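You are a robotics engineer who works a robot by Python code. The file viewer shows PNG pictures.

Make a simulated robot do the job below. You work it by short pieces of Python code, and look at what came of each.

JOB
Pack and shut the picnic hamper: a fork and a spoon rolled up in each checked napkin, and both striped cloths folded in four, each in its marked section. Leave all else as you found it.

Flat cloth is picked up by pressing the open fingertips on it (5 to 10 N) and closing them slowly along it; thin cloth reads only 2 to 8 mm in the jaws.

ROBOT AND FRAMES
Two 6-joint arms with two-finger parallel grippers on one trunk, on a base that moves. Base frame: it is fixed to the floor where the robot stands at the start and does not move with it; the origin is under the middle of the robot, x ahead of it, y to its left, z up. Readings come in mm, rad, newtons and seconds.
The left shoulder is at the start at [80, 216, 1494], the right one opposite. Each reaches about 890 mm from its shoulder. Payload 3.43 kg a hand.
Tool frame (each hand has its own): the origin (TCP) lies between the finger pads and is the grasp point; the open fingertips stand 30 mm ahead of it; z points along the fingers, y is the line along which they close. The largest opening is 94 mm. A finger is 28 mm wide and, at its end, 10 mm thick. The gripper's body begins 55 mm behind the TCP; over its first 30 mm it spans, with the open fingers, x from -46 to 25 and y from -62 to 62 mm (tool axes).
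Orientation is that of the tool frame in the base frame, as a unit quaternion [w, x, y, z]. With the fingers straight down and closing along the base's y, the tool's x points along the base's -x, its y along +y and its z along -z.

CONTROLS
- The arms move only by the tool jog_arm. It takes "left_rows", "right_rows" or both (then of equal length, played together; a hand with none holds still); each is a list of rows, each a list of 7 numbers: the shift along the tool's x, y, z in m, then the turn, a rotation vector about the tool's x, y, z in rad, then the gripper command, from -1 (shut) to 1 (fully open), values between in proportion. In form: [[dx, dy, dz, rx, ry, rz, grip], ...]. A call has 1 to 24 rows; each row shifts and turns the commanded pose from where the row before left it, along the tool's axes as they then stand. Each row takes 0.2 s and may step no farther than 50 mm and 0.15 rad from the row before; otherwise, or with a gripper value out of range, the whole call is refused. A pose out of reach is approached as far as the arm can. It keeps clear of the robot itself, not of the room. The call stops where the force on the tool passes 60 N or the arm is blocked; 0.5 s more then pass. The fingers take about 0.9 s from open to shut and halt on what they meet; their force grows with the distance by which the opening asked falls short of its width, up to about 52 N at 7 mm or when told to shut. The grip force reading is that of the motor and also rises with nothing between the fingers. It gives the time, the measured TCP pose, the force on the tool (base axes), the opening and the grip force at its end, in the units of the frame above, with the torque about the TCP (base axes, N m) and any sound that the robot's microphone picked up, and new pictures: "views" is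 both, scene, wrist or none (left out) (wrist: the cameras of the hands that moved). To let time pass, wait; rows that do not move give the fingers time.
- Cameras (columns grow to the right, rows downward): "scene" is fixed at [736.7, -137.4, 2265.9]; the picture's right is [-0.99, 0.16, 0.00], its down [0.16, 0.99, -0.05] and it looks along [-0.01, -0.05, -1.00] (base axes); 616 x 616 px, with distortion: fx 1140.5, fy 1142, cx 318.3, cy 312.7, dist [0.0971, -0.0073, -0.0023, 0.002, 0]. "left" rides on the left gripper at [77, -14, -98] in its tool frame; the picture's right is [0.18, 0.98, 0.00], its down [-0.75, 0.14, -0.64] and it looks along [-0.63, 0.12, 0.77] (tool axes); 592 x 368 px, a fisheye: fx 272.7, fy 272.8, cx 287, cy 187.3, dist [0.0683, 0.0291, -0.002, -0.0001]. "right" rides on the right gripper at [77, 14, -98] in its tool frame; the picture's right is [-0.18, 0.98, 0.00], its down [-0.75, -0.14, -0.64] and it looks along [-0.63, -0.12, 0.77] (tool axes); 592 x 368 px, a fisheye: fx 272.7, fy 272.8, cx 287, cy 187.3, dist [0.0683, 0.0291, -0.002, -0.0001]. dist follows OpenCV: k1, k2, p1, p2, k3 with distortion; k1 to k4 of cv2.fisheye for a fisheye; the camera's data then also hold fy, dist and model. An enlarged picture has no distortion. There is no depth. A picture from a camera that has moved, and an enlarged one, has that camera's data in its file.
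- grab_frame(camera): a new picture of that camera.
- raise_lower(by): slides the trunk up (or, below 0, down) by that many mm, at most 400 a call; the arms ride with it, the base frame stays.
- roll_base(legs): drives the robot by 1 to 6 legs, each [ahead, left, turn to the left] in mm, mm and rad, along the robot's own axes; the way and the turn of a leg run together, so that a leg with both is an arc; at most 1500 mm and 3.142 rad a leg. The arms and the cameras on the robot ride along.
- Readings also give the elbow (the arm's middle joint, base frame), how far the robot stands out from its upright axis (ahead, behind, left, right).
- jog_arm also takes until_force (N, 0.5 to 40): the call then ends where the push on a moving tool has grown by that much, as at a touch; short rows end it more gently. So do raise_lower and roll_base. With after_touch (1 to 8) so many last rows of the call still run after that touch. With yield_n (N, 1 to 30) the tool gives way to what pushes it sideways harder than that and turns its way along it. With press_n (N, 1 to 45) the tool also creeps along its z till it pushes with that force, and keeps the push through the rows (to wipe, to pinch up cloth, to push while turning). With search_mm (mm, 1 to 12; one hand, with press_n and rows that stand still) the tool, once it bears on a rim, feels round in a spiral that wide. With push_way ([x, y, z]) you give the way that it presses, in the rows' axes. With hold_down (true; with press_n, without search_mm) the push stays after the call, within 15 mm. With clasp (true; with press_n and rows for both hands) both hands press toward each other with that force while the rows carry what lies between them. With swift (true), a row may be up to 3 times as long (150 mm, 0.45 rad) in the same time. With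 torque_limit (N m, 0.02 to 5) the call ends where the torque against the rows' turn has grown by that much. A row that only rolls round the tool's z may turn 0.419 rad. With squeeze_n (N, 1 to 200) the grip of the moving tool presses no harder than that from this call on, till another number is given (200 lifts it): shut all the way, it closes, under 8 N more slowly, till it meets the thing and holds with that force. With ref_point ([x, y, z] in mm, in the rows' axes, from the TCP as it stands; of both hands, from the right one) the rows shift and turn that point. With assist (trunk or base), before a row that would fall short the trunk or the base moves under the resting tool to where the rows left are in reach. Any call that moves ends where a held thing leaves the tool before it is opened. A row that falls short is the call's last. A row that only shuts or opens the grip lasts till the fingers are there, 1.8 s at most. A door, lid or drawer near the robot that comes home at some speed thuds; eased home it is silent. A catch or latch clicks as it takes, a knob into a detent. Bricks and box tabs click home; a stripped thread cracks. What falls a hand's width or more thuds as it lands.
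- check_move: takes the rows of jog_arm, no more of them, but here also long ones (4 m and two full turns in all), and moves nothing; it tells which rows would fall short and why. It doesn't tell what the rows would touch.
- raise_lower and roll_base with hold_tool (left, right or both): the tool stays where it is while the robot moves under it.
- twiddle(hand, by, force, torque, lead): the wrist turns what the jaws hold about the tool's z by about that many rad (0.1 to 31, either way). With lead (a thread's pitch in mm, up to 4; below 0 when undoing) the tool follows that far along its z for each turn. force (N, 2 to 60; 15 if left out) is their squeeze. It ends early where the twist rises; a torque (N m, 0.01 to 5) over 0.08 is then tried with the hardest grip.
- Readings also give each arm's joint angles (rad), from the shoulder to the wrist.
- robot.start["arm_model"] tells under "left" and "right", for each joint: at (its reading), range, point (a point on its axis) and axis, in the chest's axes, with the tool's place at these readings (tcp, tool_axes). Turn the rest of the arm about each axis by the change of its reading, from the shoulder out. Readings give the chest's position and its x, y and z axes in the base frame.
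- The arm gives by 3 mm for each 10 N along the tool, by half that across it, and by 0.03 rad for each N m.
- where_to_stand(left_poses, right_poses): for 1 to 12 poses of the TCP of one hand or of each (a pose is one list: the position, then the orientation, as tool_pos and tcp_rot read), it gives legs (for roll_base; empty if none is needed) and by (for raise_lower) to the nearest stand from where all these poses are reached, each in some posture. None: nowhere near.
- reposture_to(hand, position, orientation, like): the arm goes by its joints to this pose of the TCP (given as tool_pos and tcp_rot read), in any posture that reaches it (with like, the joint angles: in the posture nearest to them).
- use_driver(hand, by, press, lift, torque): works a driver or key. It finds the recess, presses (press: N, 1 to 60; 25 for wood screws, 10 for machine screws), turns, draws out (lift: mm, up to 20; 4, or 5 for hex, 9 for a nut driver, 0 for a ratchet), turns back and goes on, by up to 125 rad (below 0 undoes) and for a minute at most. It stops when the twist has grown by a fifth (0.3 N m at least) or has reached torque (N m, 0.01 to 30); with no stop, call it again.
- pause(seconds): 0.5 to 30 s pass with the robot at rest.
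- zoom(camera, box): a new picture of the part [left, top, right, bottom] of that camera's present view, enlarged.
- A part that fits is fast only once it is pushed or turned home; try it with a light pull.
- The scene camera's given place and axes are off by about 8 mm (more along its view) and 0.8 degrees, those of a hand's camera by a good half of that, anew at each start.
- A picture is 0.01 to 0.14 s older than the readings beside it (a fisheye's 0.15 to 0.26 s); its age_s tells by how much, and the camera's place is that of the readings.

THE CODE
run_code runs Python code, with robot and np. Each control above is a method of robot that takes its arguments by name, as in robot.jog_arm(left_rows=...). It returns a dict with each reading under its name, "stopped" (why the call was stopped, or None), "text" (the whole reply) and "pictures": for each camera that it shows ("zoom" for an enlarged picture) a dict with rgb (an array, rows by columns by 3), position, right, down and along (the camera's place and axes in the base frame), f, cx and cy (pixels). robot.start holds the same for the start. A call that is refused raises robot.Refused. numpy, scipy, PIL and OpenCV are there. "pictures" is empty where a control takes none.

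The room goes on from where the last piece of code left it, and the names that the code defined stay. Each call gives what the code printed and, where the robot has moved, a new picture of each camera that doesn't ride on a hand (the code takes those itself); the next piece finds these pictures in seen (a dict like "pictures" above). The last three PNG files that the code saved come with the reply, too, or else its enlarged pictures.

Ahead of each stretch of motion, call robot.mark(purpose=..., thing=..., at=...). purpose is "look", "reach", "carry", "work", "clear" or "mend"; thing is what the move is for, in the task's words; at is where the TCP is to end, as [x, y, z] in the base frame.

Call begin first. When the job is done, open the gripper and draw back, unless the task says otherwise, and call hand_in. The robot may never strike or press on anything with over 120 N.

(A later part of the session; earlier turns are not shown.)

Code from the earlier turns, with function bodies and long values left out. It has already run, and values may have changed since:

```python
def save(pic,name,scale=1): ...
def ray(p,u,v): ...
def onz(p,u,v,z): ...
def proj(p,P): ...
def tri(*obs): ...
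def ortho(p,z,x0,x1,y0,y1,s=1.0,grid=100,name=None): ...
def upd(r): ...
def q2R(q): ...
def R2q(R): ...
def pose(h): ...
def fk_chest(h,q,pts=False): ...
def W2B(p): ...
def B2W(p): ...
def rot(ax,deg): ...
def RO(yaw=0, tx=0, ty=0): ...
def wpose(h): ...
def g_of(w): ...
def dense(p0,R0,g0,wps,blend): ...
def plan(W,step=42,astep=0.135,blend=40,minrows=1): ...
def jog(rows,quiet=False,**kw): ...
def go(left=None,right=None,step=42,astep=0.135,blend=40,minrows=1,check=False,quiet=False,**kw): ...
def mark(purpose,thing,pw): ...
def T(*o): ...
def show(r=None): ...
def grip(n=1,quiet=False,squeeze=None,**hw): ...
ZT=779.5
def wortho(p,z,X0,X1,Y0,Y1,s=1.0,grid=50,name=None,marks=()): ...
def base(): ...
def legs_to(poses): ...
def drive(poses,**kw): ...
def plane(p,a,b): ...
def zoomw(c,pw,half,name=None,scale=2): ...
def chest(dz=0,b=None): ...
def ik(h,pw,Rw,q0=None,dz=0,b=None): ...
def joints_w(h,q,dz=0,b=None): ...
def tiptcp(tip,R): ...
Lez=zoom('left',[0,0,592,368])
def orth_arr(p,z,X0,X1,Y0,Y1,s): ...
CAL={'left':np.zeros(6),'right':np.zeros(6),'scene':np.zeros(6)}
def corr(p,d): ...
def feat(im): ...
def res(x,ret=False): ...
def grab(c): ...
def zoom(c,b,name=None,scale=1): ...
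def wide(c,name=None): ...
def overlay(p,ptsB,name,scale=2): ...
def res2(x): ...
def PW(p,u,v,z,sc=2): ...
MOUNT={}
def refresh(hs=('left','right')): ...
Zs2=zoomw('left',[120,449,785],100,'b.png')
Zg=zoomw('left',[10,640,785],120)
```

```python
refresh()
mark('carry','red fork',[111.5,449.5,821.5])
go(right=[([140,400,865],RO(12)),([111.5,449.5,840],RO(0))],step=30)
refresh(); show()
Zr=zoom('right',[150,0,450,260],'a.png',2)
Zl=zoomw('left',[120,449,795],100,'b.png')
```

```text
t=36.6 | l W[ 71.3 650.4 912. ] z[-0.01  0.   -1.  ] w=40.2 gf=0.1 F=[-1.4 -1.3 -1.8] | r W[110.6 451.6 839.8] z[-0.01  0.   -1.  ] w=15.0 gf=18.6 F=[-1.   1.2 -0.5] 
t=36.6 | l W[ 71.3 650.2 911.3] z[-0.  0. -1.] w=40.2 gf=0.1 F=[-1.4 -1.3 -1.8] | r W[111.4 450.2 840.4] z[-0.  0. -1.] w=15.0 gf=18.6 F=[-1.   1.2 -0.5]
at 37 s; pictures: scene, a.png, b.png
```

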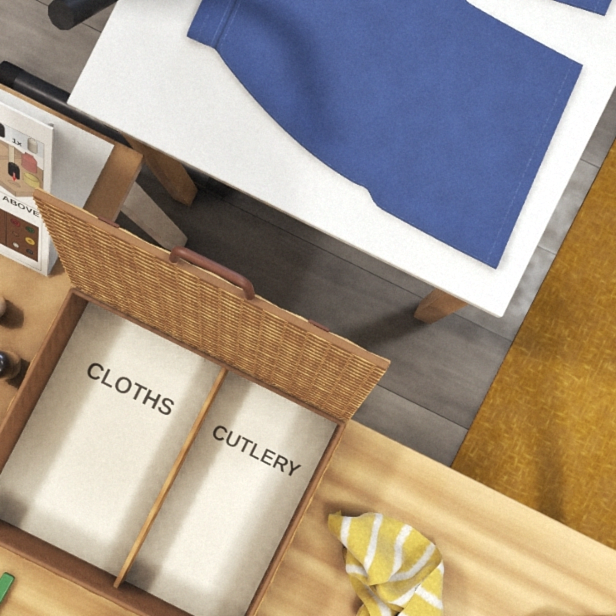

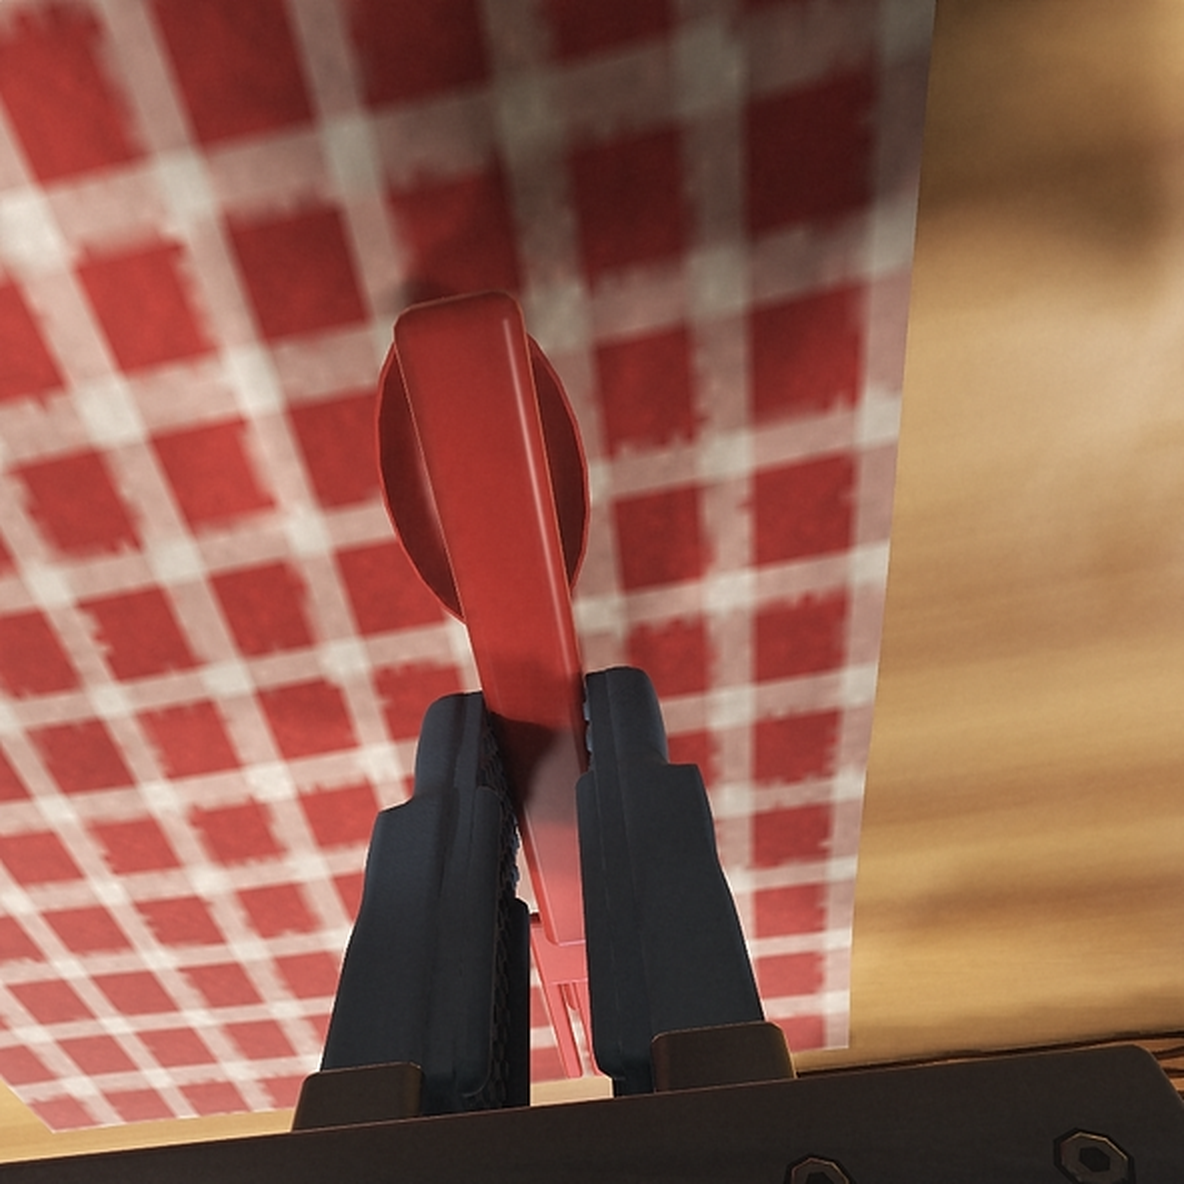

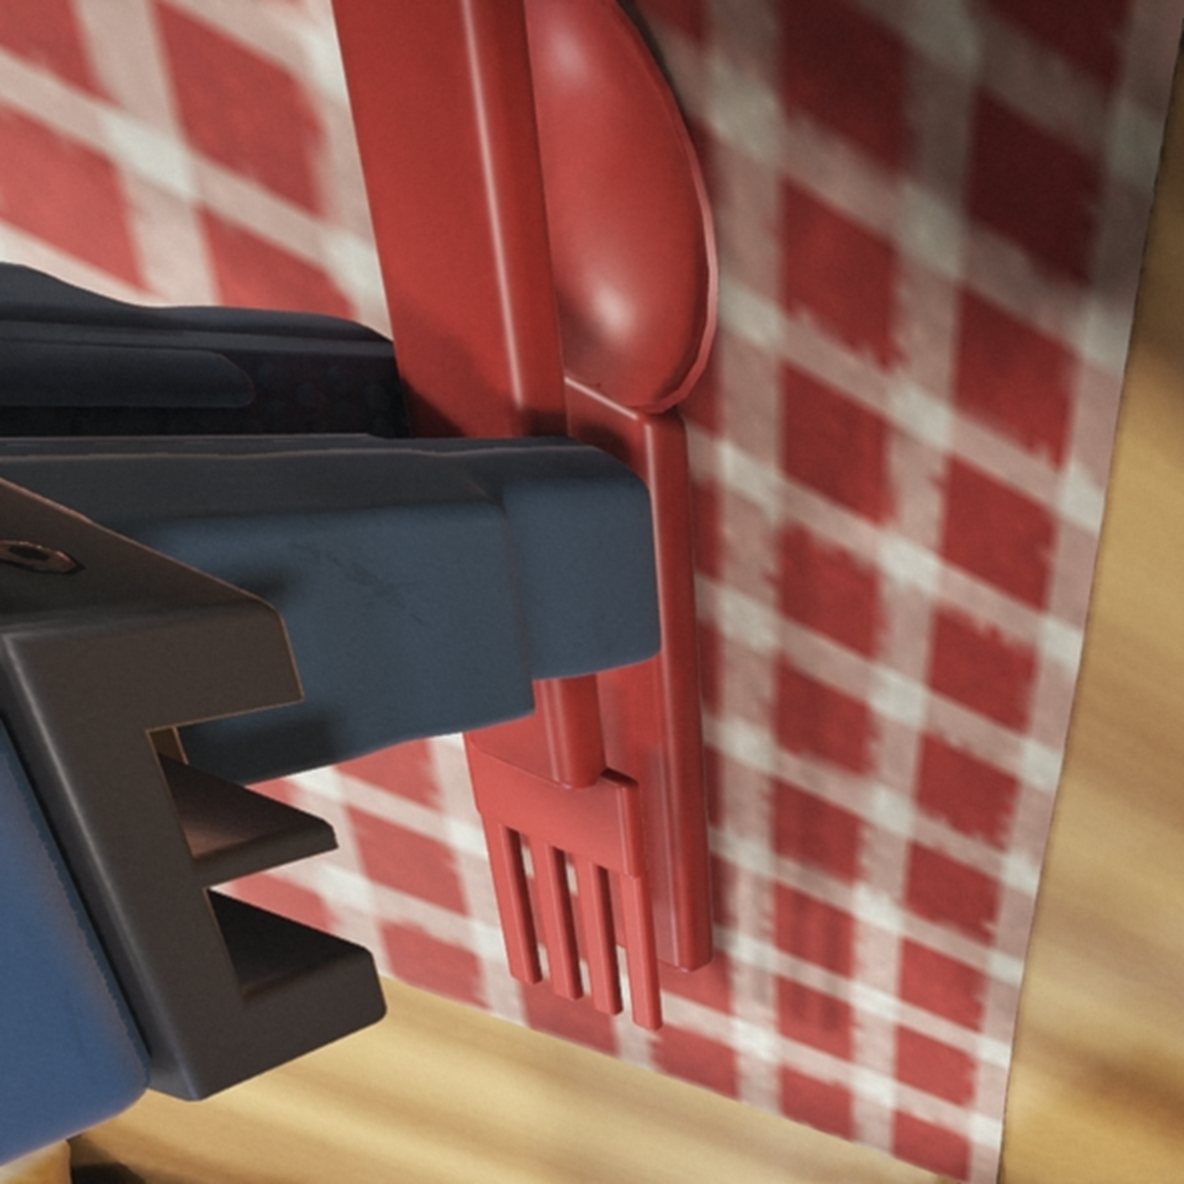

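```python
print(PW(Zr,378,440,ZT+9),PW(Zr,590,490,ZT+9),PW(Zr,458,305,840.4-30-1.8+8))
go(right=[([111.5,449.7,821.5],RO(0))],step=7)
grip(right=30)
mark('clear','red fork',[70,290,900])
refresh()
go(right=[([111.5,447,875],RO(0)),([70,290,900],RO(25),g_of(50))],left=[([90,620,900],RO(12)),([122,520,870],RO(0),g_of(40))])
refresh()
Lg=wide('left','a.png'); Zr=zoomw('right',[120,460,790],140,'b.png')
wortho(Lg,ZT+1,-30,280,400,560,3,grid=10,name='c.png')
```

```text
[ 64.70484288 430.62628551 788.5       ] [ 78.2880149  462.34203171 788.5       ] [ 45.53973388 449.69578699 816.6       ]
t=37.6 | l W[ 71.2 650.5 912.1] z[-0.01  0.   -1.  ] w=40.2 gf=0.0 F=[-1.3 -1.3 -1.8] | r W[110.7 450.8 821.2] z[-0.   -0.01 -1.  ] w=15.0 gf=18.3 F=[-0.1  0.8  0.6] 
t=38.5 | l W[ 71.3 650.4 912. ] z[-0.01  0.   -1.  ] w=40.2 gf=0.1 F=[-1.3 -1.3 -1.7] | r W[110.8 450.7 820.4] z[-0.   -0.01 -1.  ] w=30.1 gf=0.0 F=[-0.3  1.   0.7] 
   {'left_mean force': [-0.29, 1.8, -1.73], 'right_mean force': [1.01, -0.4, 0.76]}
t=40.2 | l W[121.9 520.  870.6] z[-0.  0. -1.] w=40.2 gf=0.1 F=[-0.3  0.5  0.8] | r W[ 69.1 291.4 899.9] z[-0.    0.01 -1.  ] w=50.4 gf=0.1 F=[-0.   1.1 -0.5]
at 40 s; pictures: scene, a.png, b.png, c.png
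```

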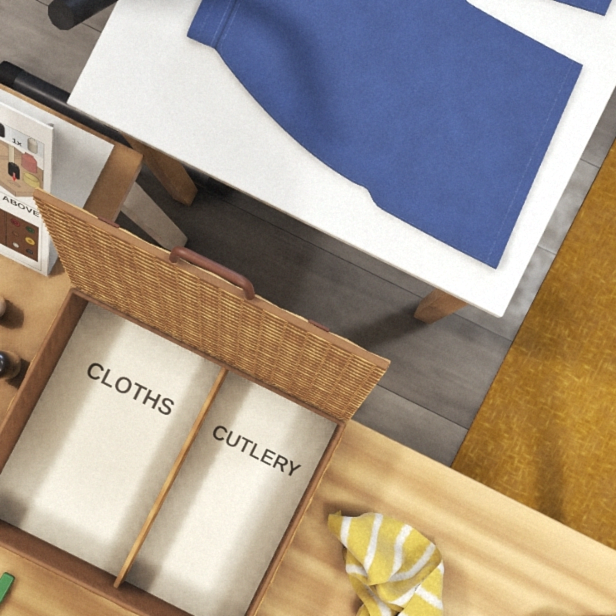

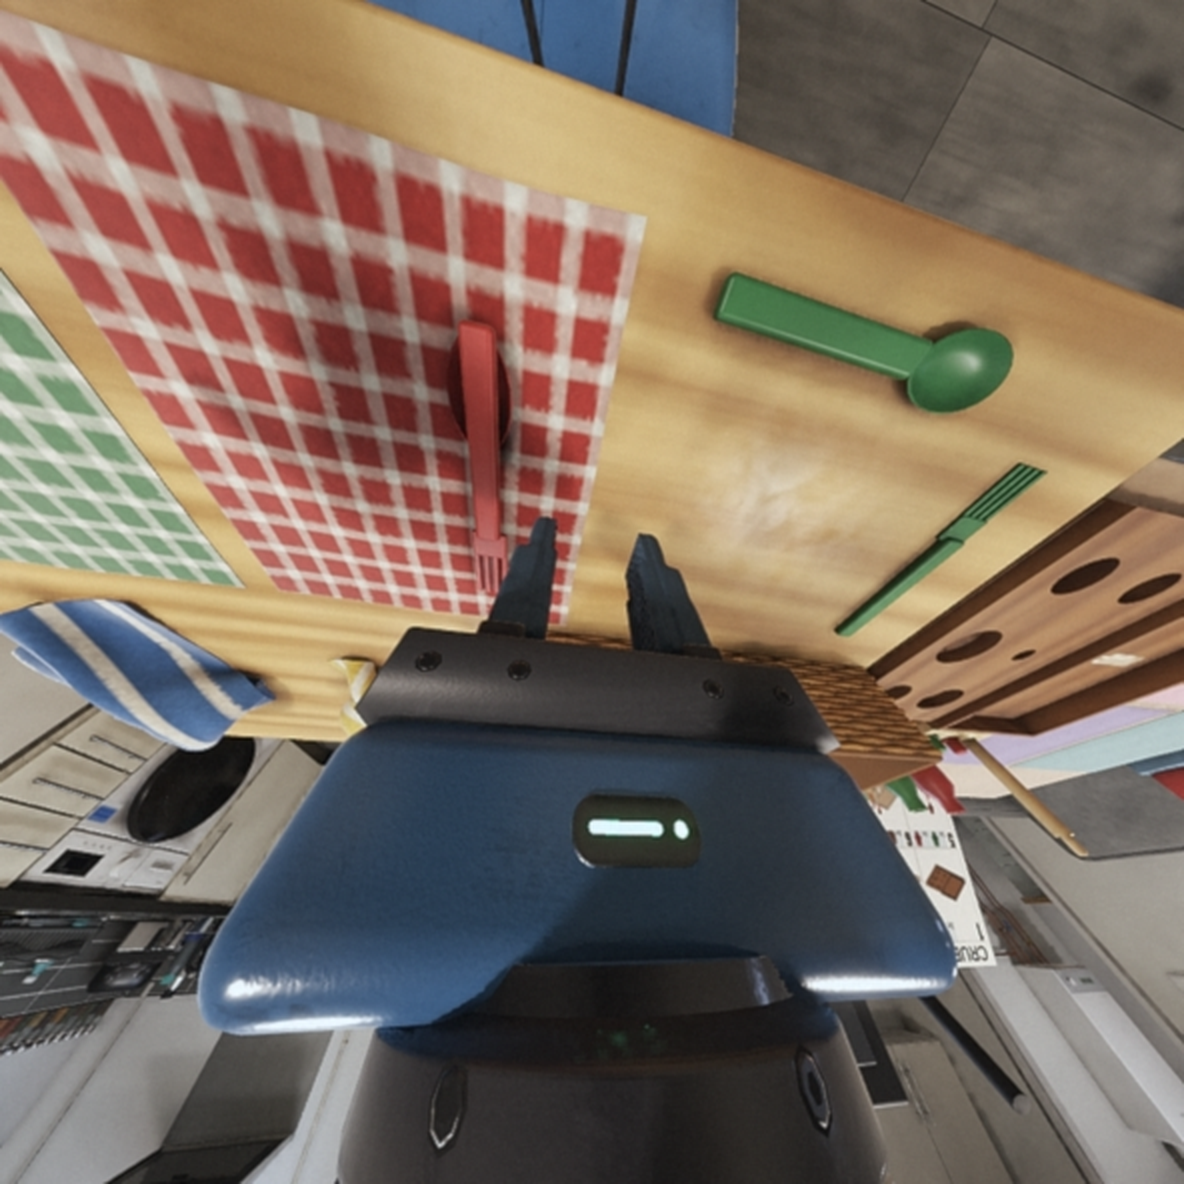

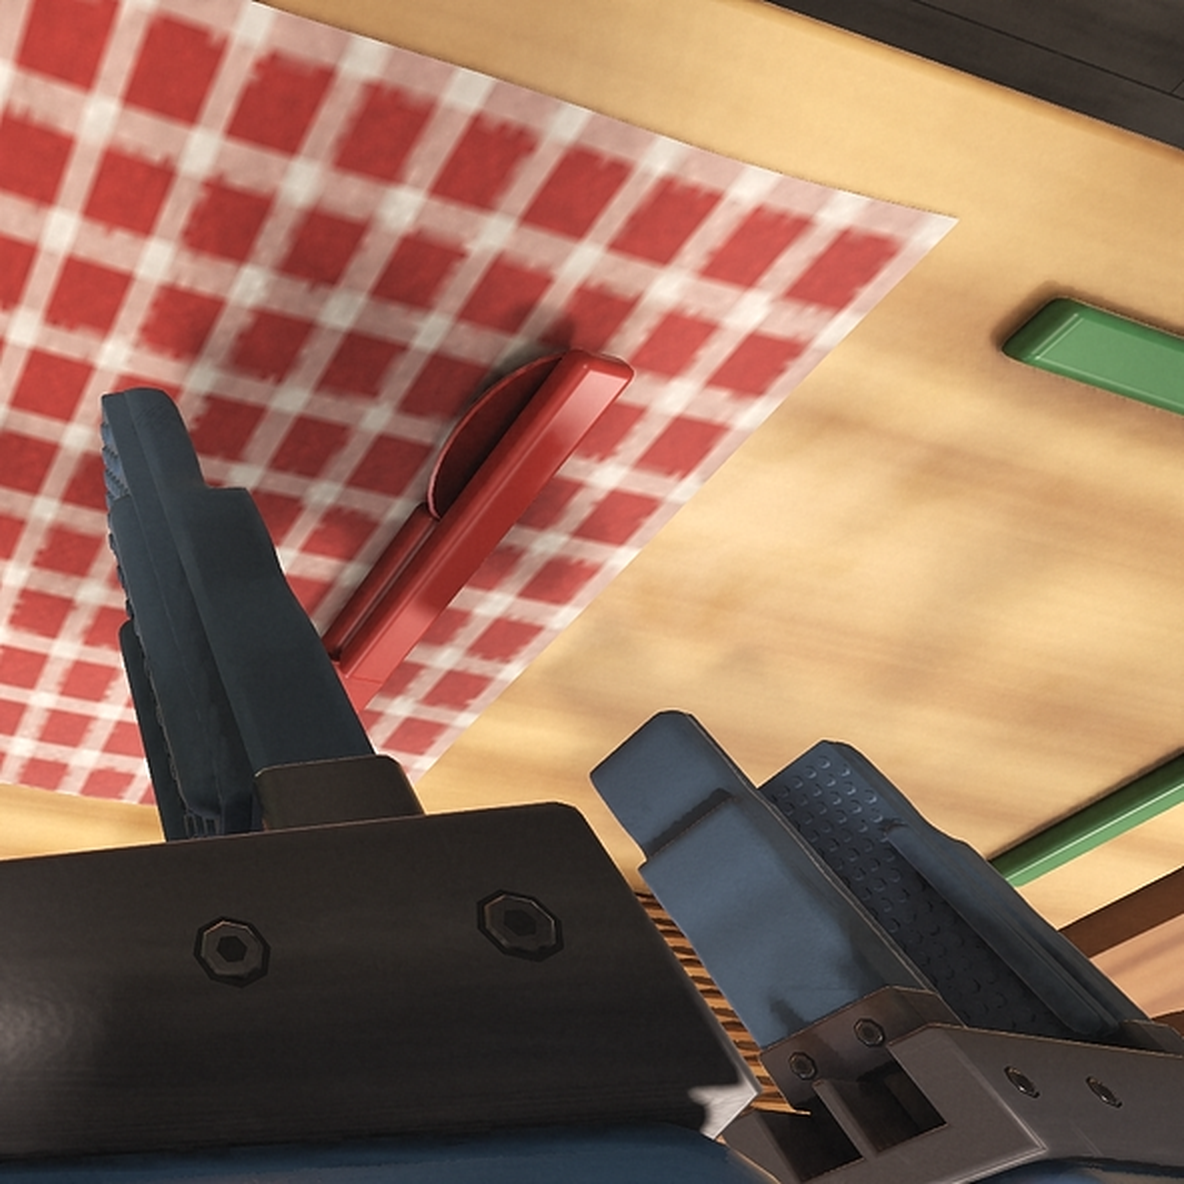

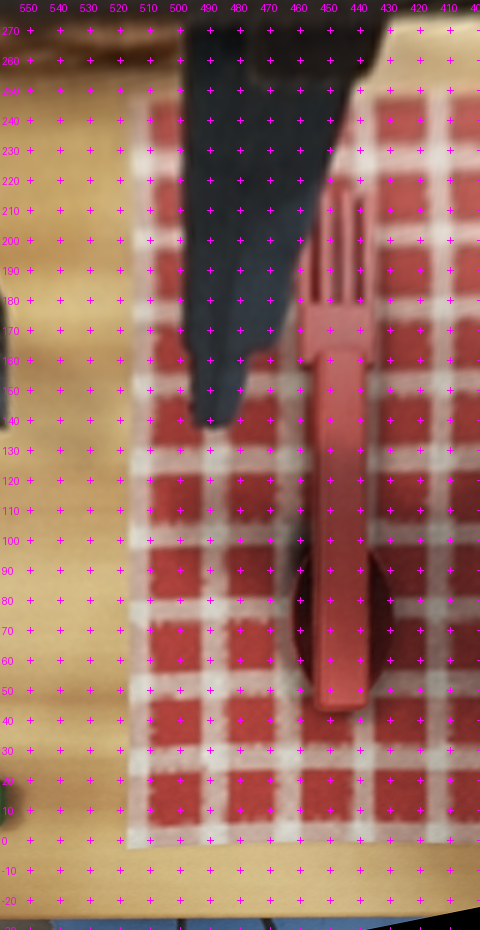

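```python
def pinch(ws,force=7,n_press=4,n_close=9,shift=None,squeeze=20):
    # ws: {hand: opening}; shift: {hand: total shift in tool axes, mm} spread over the closing rows
    rows={}
    for h,w in ws.items():
        d=np.zeros(3) if not shift or h not in shift else np.array(shift[h],float)/1000/n_close
        rows[h]=[[0,0,0,0,0,0,g_of(w)]]*n_press+[[*d,0,0,0,g_of(w*(1-(k+1)/n_close))] for k in range(n_close)]+[[0,0,0,0,0,0,-1.]]*3
    return jog(rows,press_n=force,squeeze_n=squeeze)
mark('reach','red checked napkin',[122,514.5,810])
go(left=[([122,514.5,812.5],RO(0),g_of(40))],step=20)
pinch({'left':40})
refresh(); show()
zoom('left',[150,0,450,260],'a.png',2); zoomw('right',[120,490,790],110,'b.png')
```

```text
t=41.3 | l W[122.1 514.7 812.8] z[-0.  0. -1.] w=40.2 gf=0.0 F=[-0.8 -1.1 -0.6] | r W[ 69.3 291.3 899.7] z[-0.01  0.01 -1.  ] w=50.4 gf=0.0 F=[ 0.   1.1 -0.6] 
t=48.8 | l W[122.1 514.9 811. ] z[ 0.   -0.01 -1.  ] w=2.1 gf=22.1 F=[ 0.5 -0.3  6.6] | r W[ 68.9 291.4 899.9] z[-0.01  0.01 -1.  ] w=50.4 gf=0.0 F=[ 0.4  1.4 -0.3] 
   {'left_mean force': [-0.46, 0.01, 6.75], 'right_mean force': [0.85, -1.13, -0.41]}
t=48.8 | l W[122.  514.5 810.5] z[ 0.   -0.01 -1.  ] w=2.1 gf=22.1 F=[ 0.5 -0.3  6.6] | r W[ 69.3 290.1 900.5] z[-0.    0.01 -1.  ] w=50.4 gf=0.0 F=[ 0.4  1.4 -0.3]
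at 49 s; pictures: scene, a.png, b.png
```

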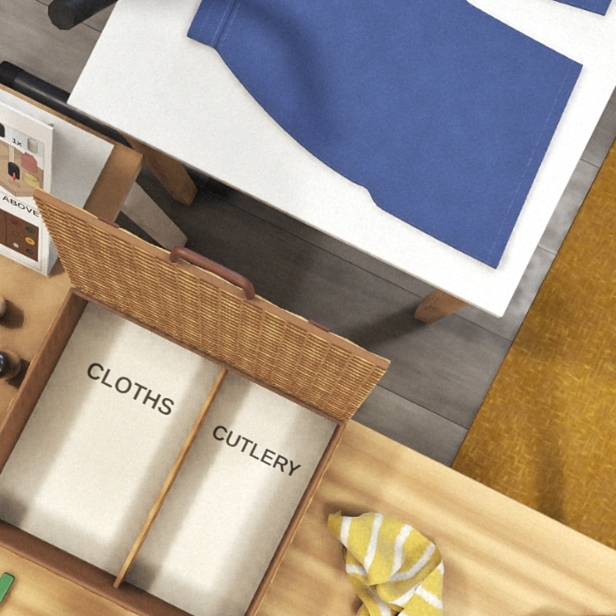

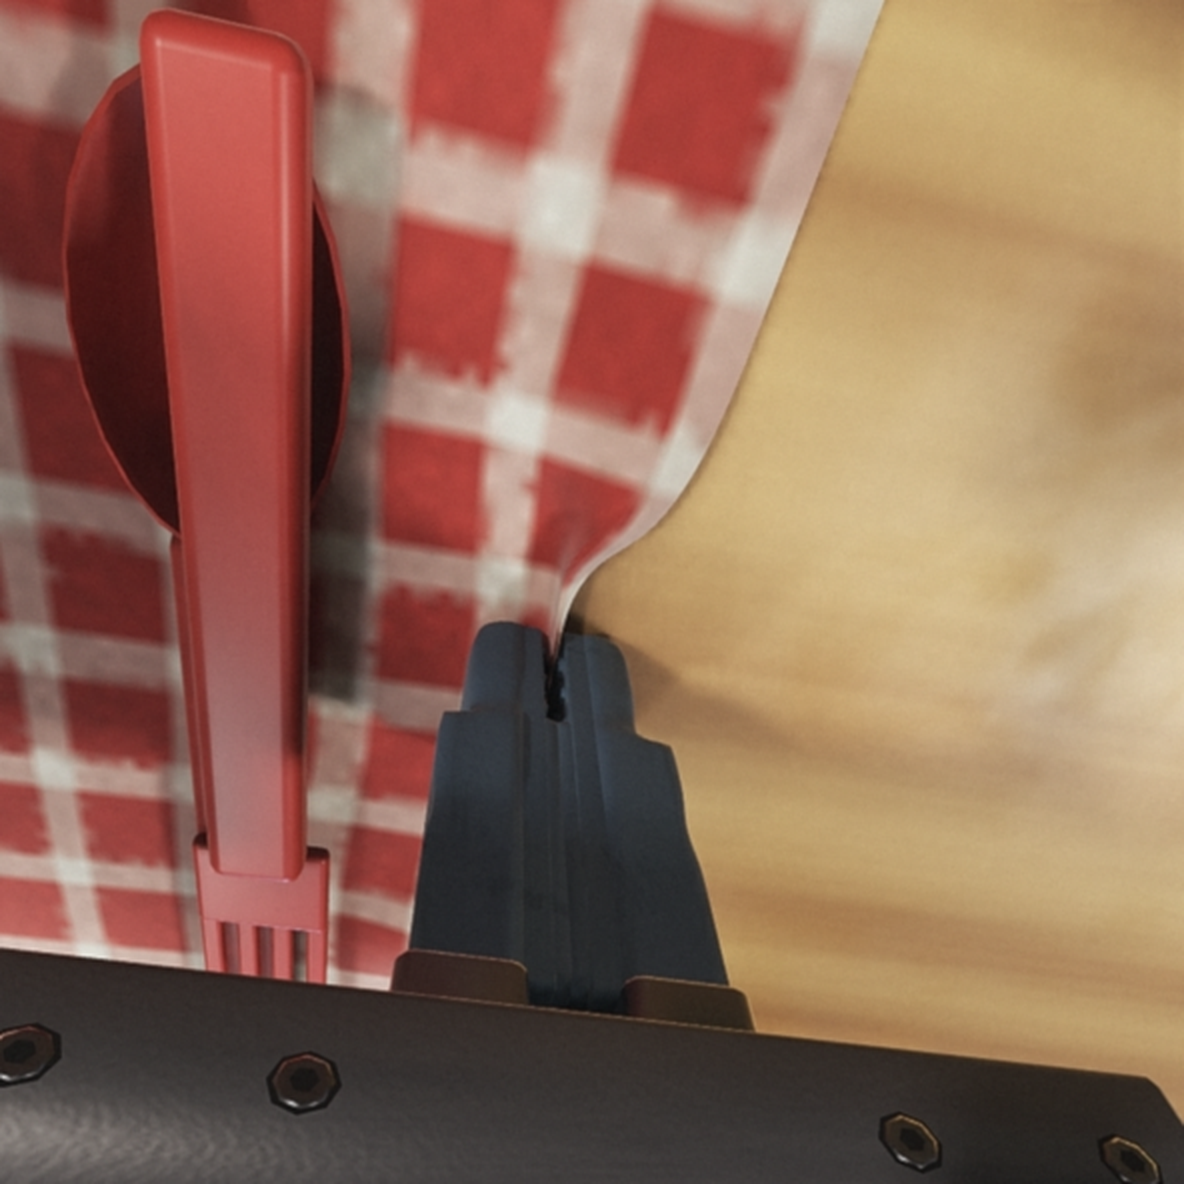

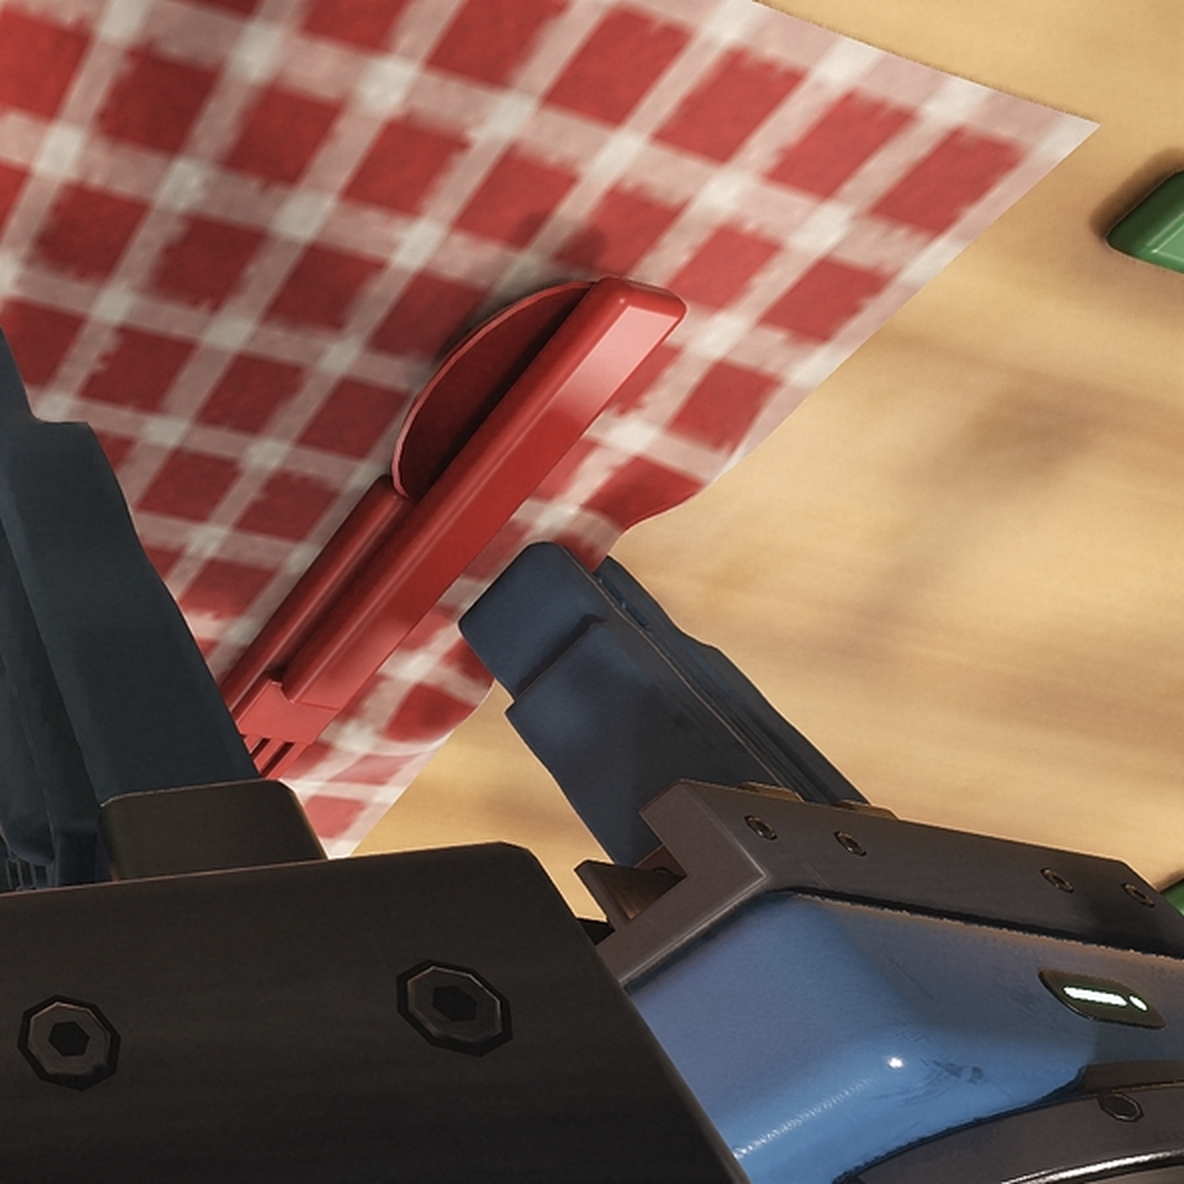

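```python
def tipw(X,Y,h,R,g=None): return (tiptcp([X,Y,ZT+h],R),R,g)
mark('work','red checked napkin',[122,455,835])
go(left=[tipw(122,510,16,RO(0)),tipw(122,497,32,RO(0)),tipw(122,476,41,RO(0)),tipw(122,458,36,RO(0))],step=8)
refresh()
wide('left','a.png'); zoomw('right',[120,480,790],150,'b.png')
```

```text
t=51.9 | l W[122.2 458.  841.3] z[-0.  0. -1.] w=2.1 gf=22.1 F=[-1.   0.7 -0.5] | r W[ 69.3 291.4 899.7] z[-0.01  0.01 -1.  ] w=50.4 gf=0.0 F=[ 0.4  1.4 -0.3]
at 52 s; pictures: scene, a.png, b.png
```

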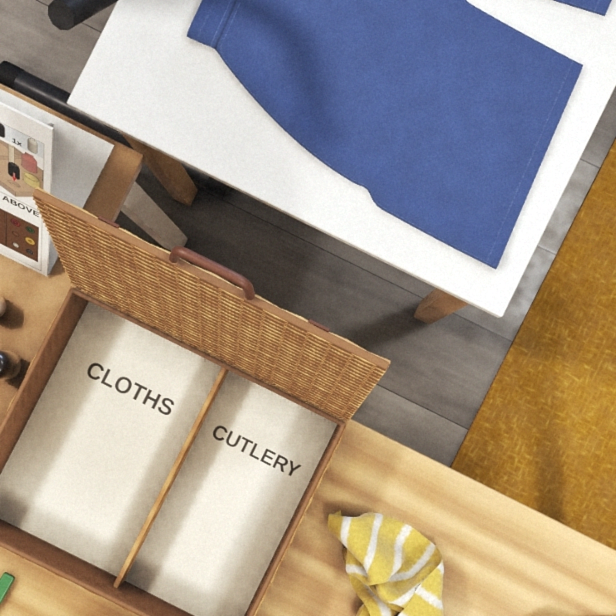

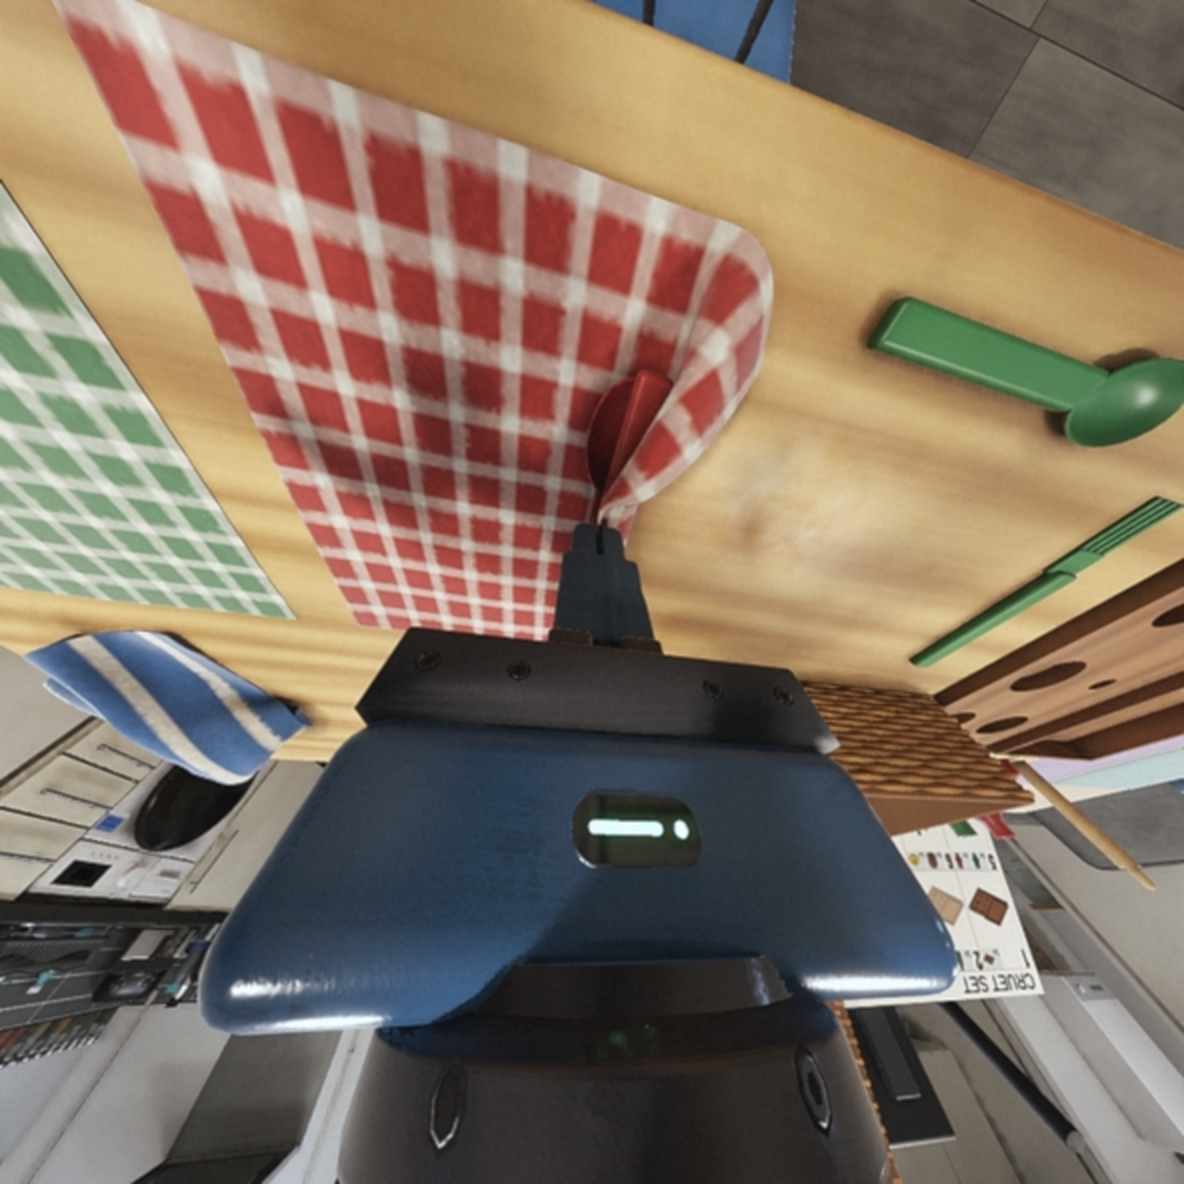

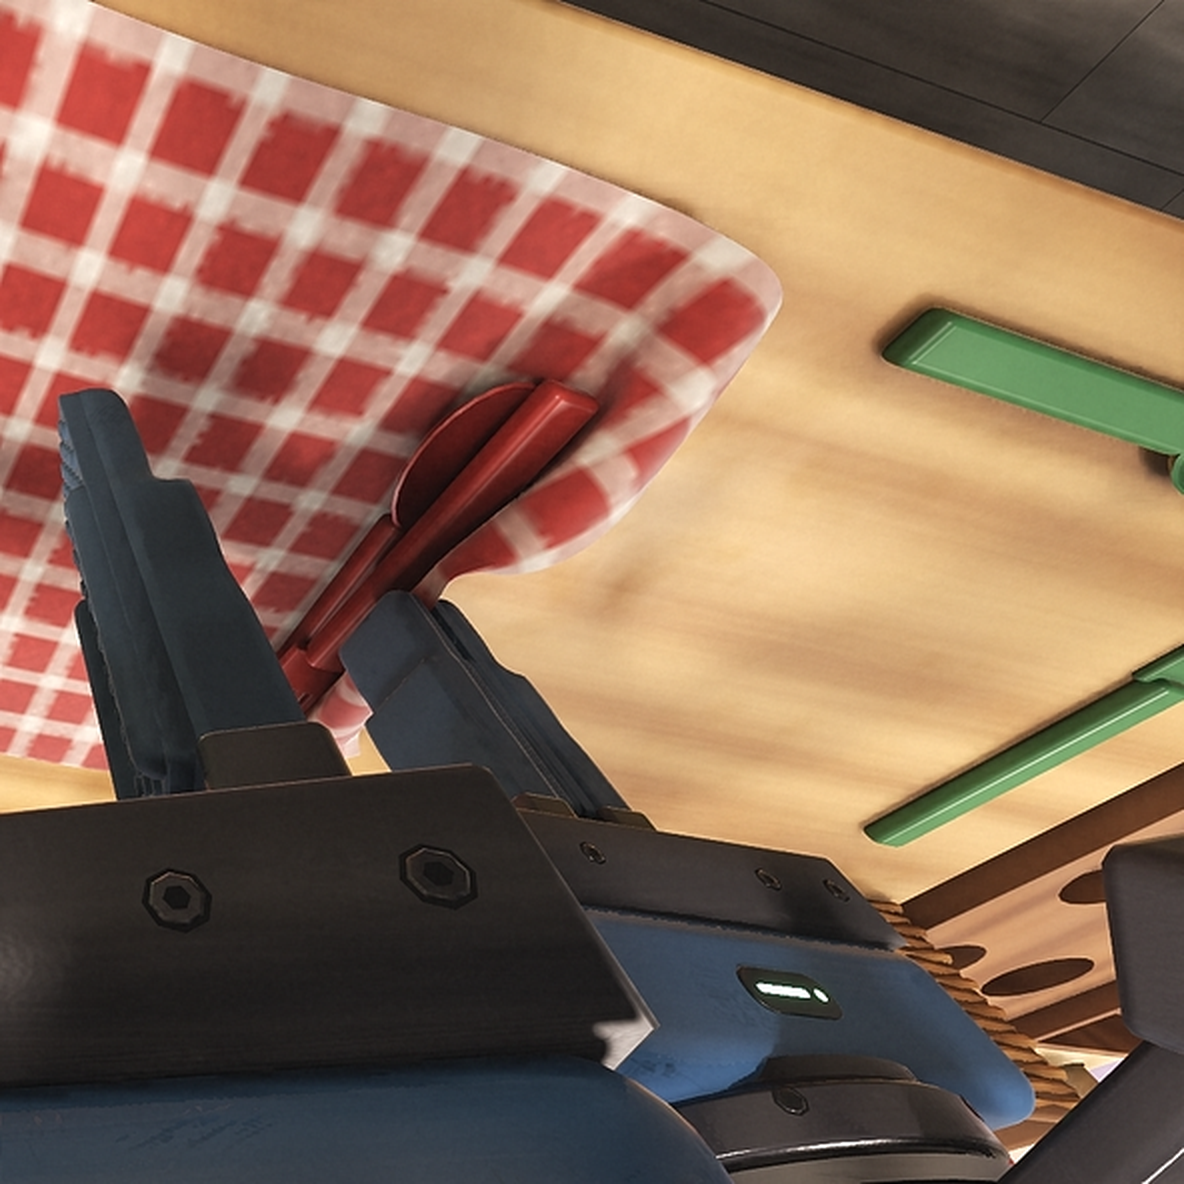

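```python
refresh()
go(left=[tipw(122,450,27,RO(0)),tipw(122,446,22,RO(0))],step=8,quiet=True)
grip(left=10,quiet=True)
mark('clear','red checked napkin',[100,600,920])
go(left=[tipw(122,428,17,RO(0)),tipw(122,424,45,RO(0)),([115,470,900],RO(0)),([80,620,920],RO(-20),g_of(50))],step=22,blend=15)
refresh()
wide('left','a.png'); zoomw('right',[120,470,790],150,'b.png')
wortho(wide('right'),ZT+1,-30,280,220,560,3,grid=10,name='c.png')
```

```text
t=56.7 | l W[ 80.8 620.1 920.8] z[-0. -0. -1.] w=50.0 gf=0.1 F=[ 1.6 -0.8 -1.2] | r W[ 69.1 291.5 899.8] z[-0.01  0.01 -1.  ] w=50.4 gf=0.0 F=[0.6 0.9 0.2]
at 57 s; pictures: scene, a.png, b.png, c.png
```

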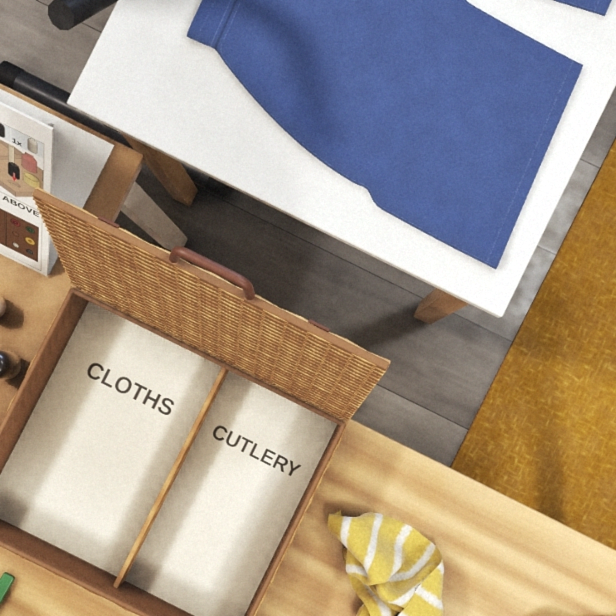

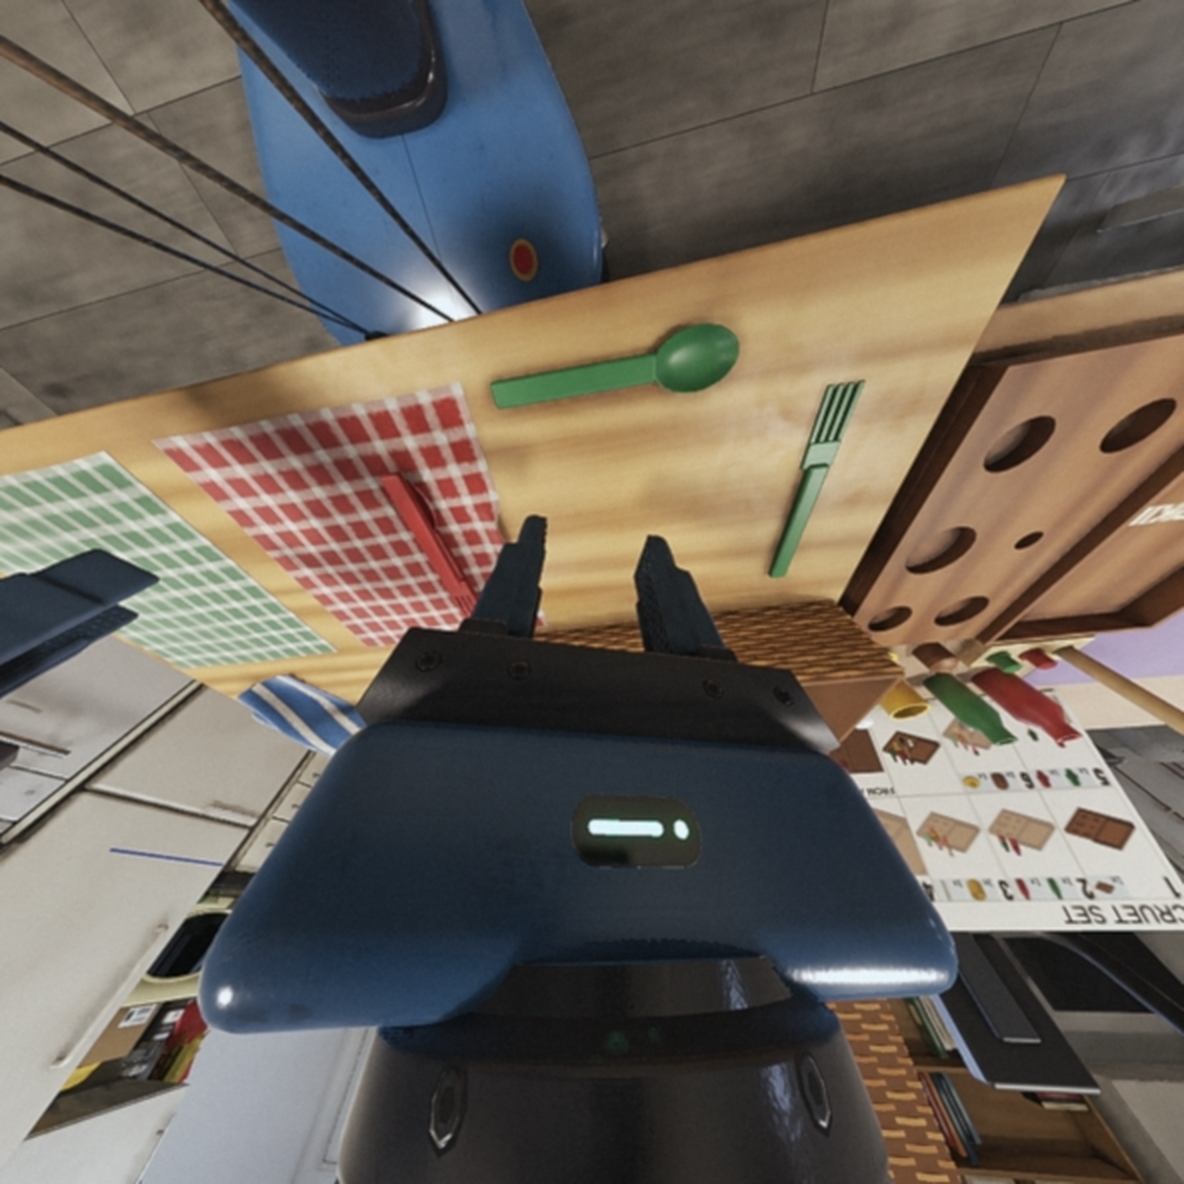

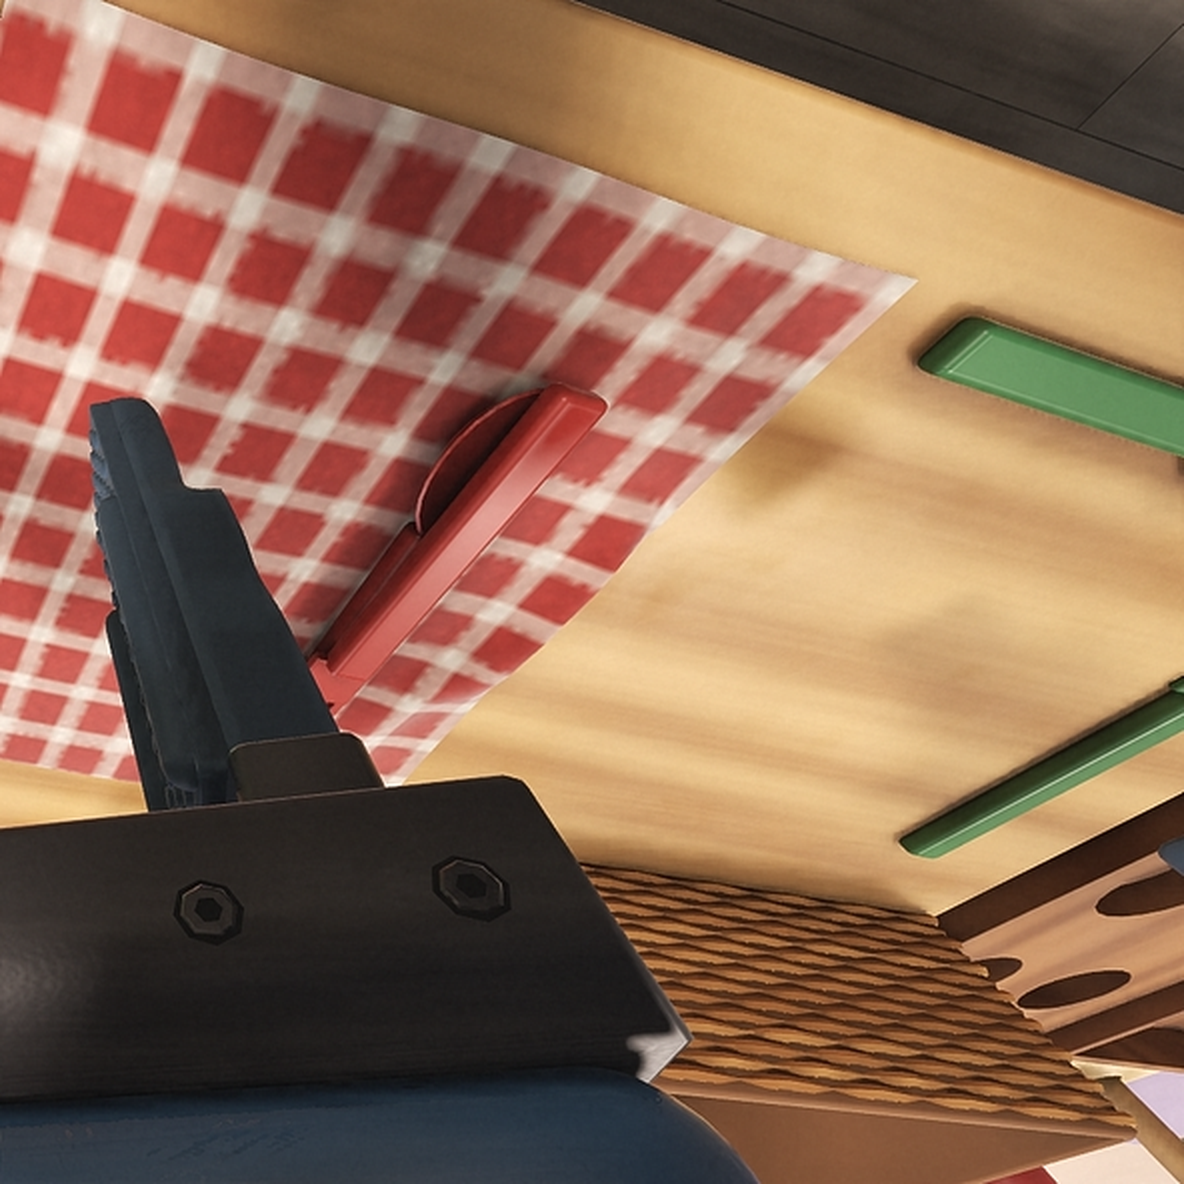

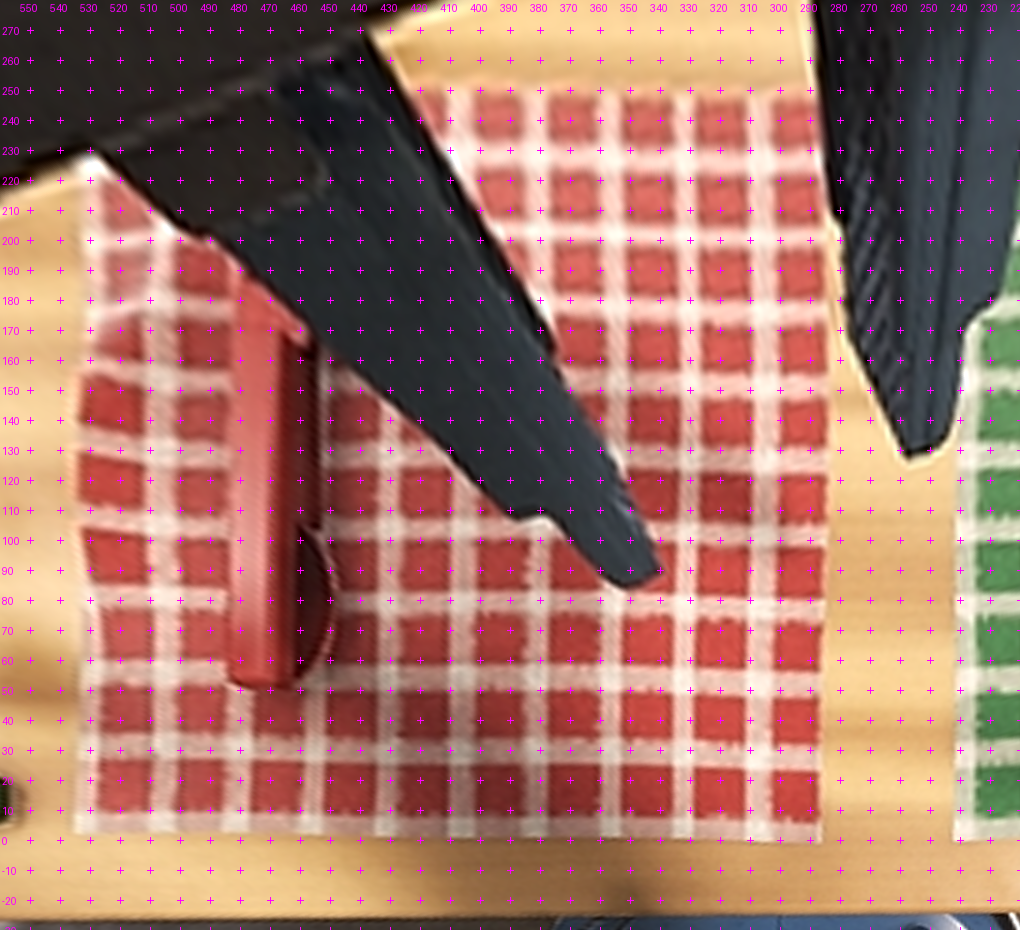

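```python
refresh()
mark('mend','red fork and spoon',[125,463,813])
go(left=[([115,510,895],RO(-5)),([125,464,862],RO(0),g_of(36))],right=[([60,200,905],RO(38)),([55,130,910],RO(45))])
refresh()
Zl=zoom('left',[150,0,450,260],'a.png',2)
wortho(wide('left'),ZT+18,20,230,420,560,4,grid=10,name='b.png')
wortho(wide('left'),ZT+1,-20,270,260,560,3,grid=10,name='c.png')
```

```text
t=58.9 | l W[125.7 464.5 861.3] z[-0.01  0.01 -1.  ] w=35.0 gf=0.1 F=[ 2.2  0.2 -0.1] | r W[ 55.5 130.1 909.9] z[-0. -0. -1.] w=50.4 gf=0.1 F=[-0.6  0.8  0.1]
at 59 s; pictures: scene, a.png, b.png, c.png
```

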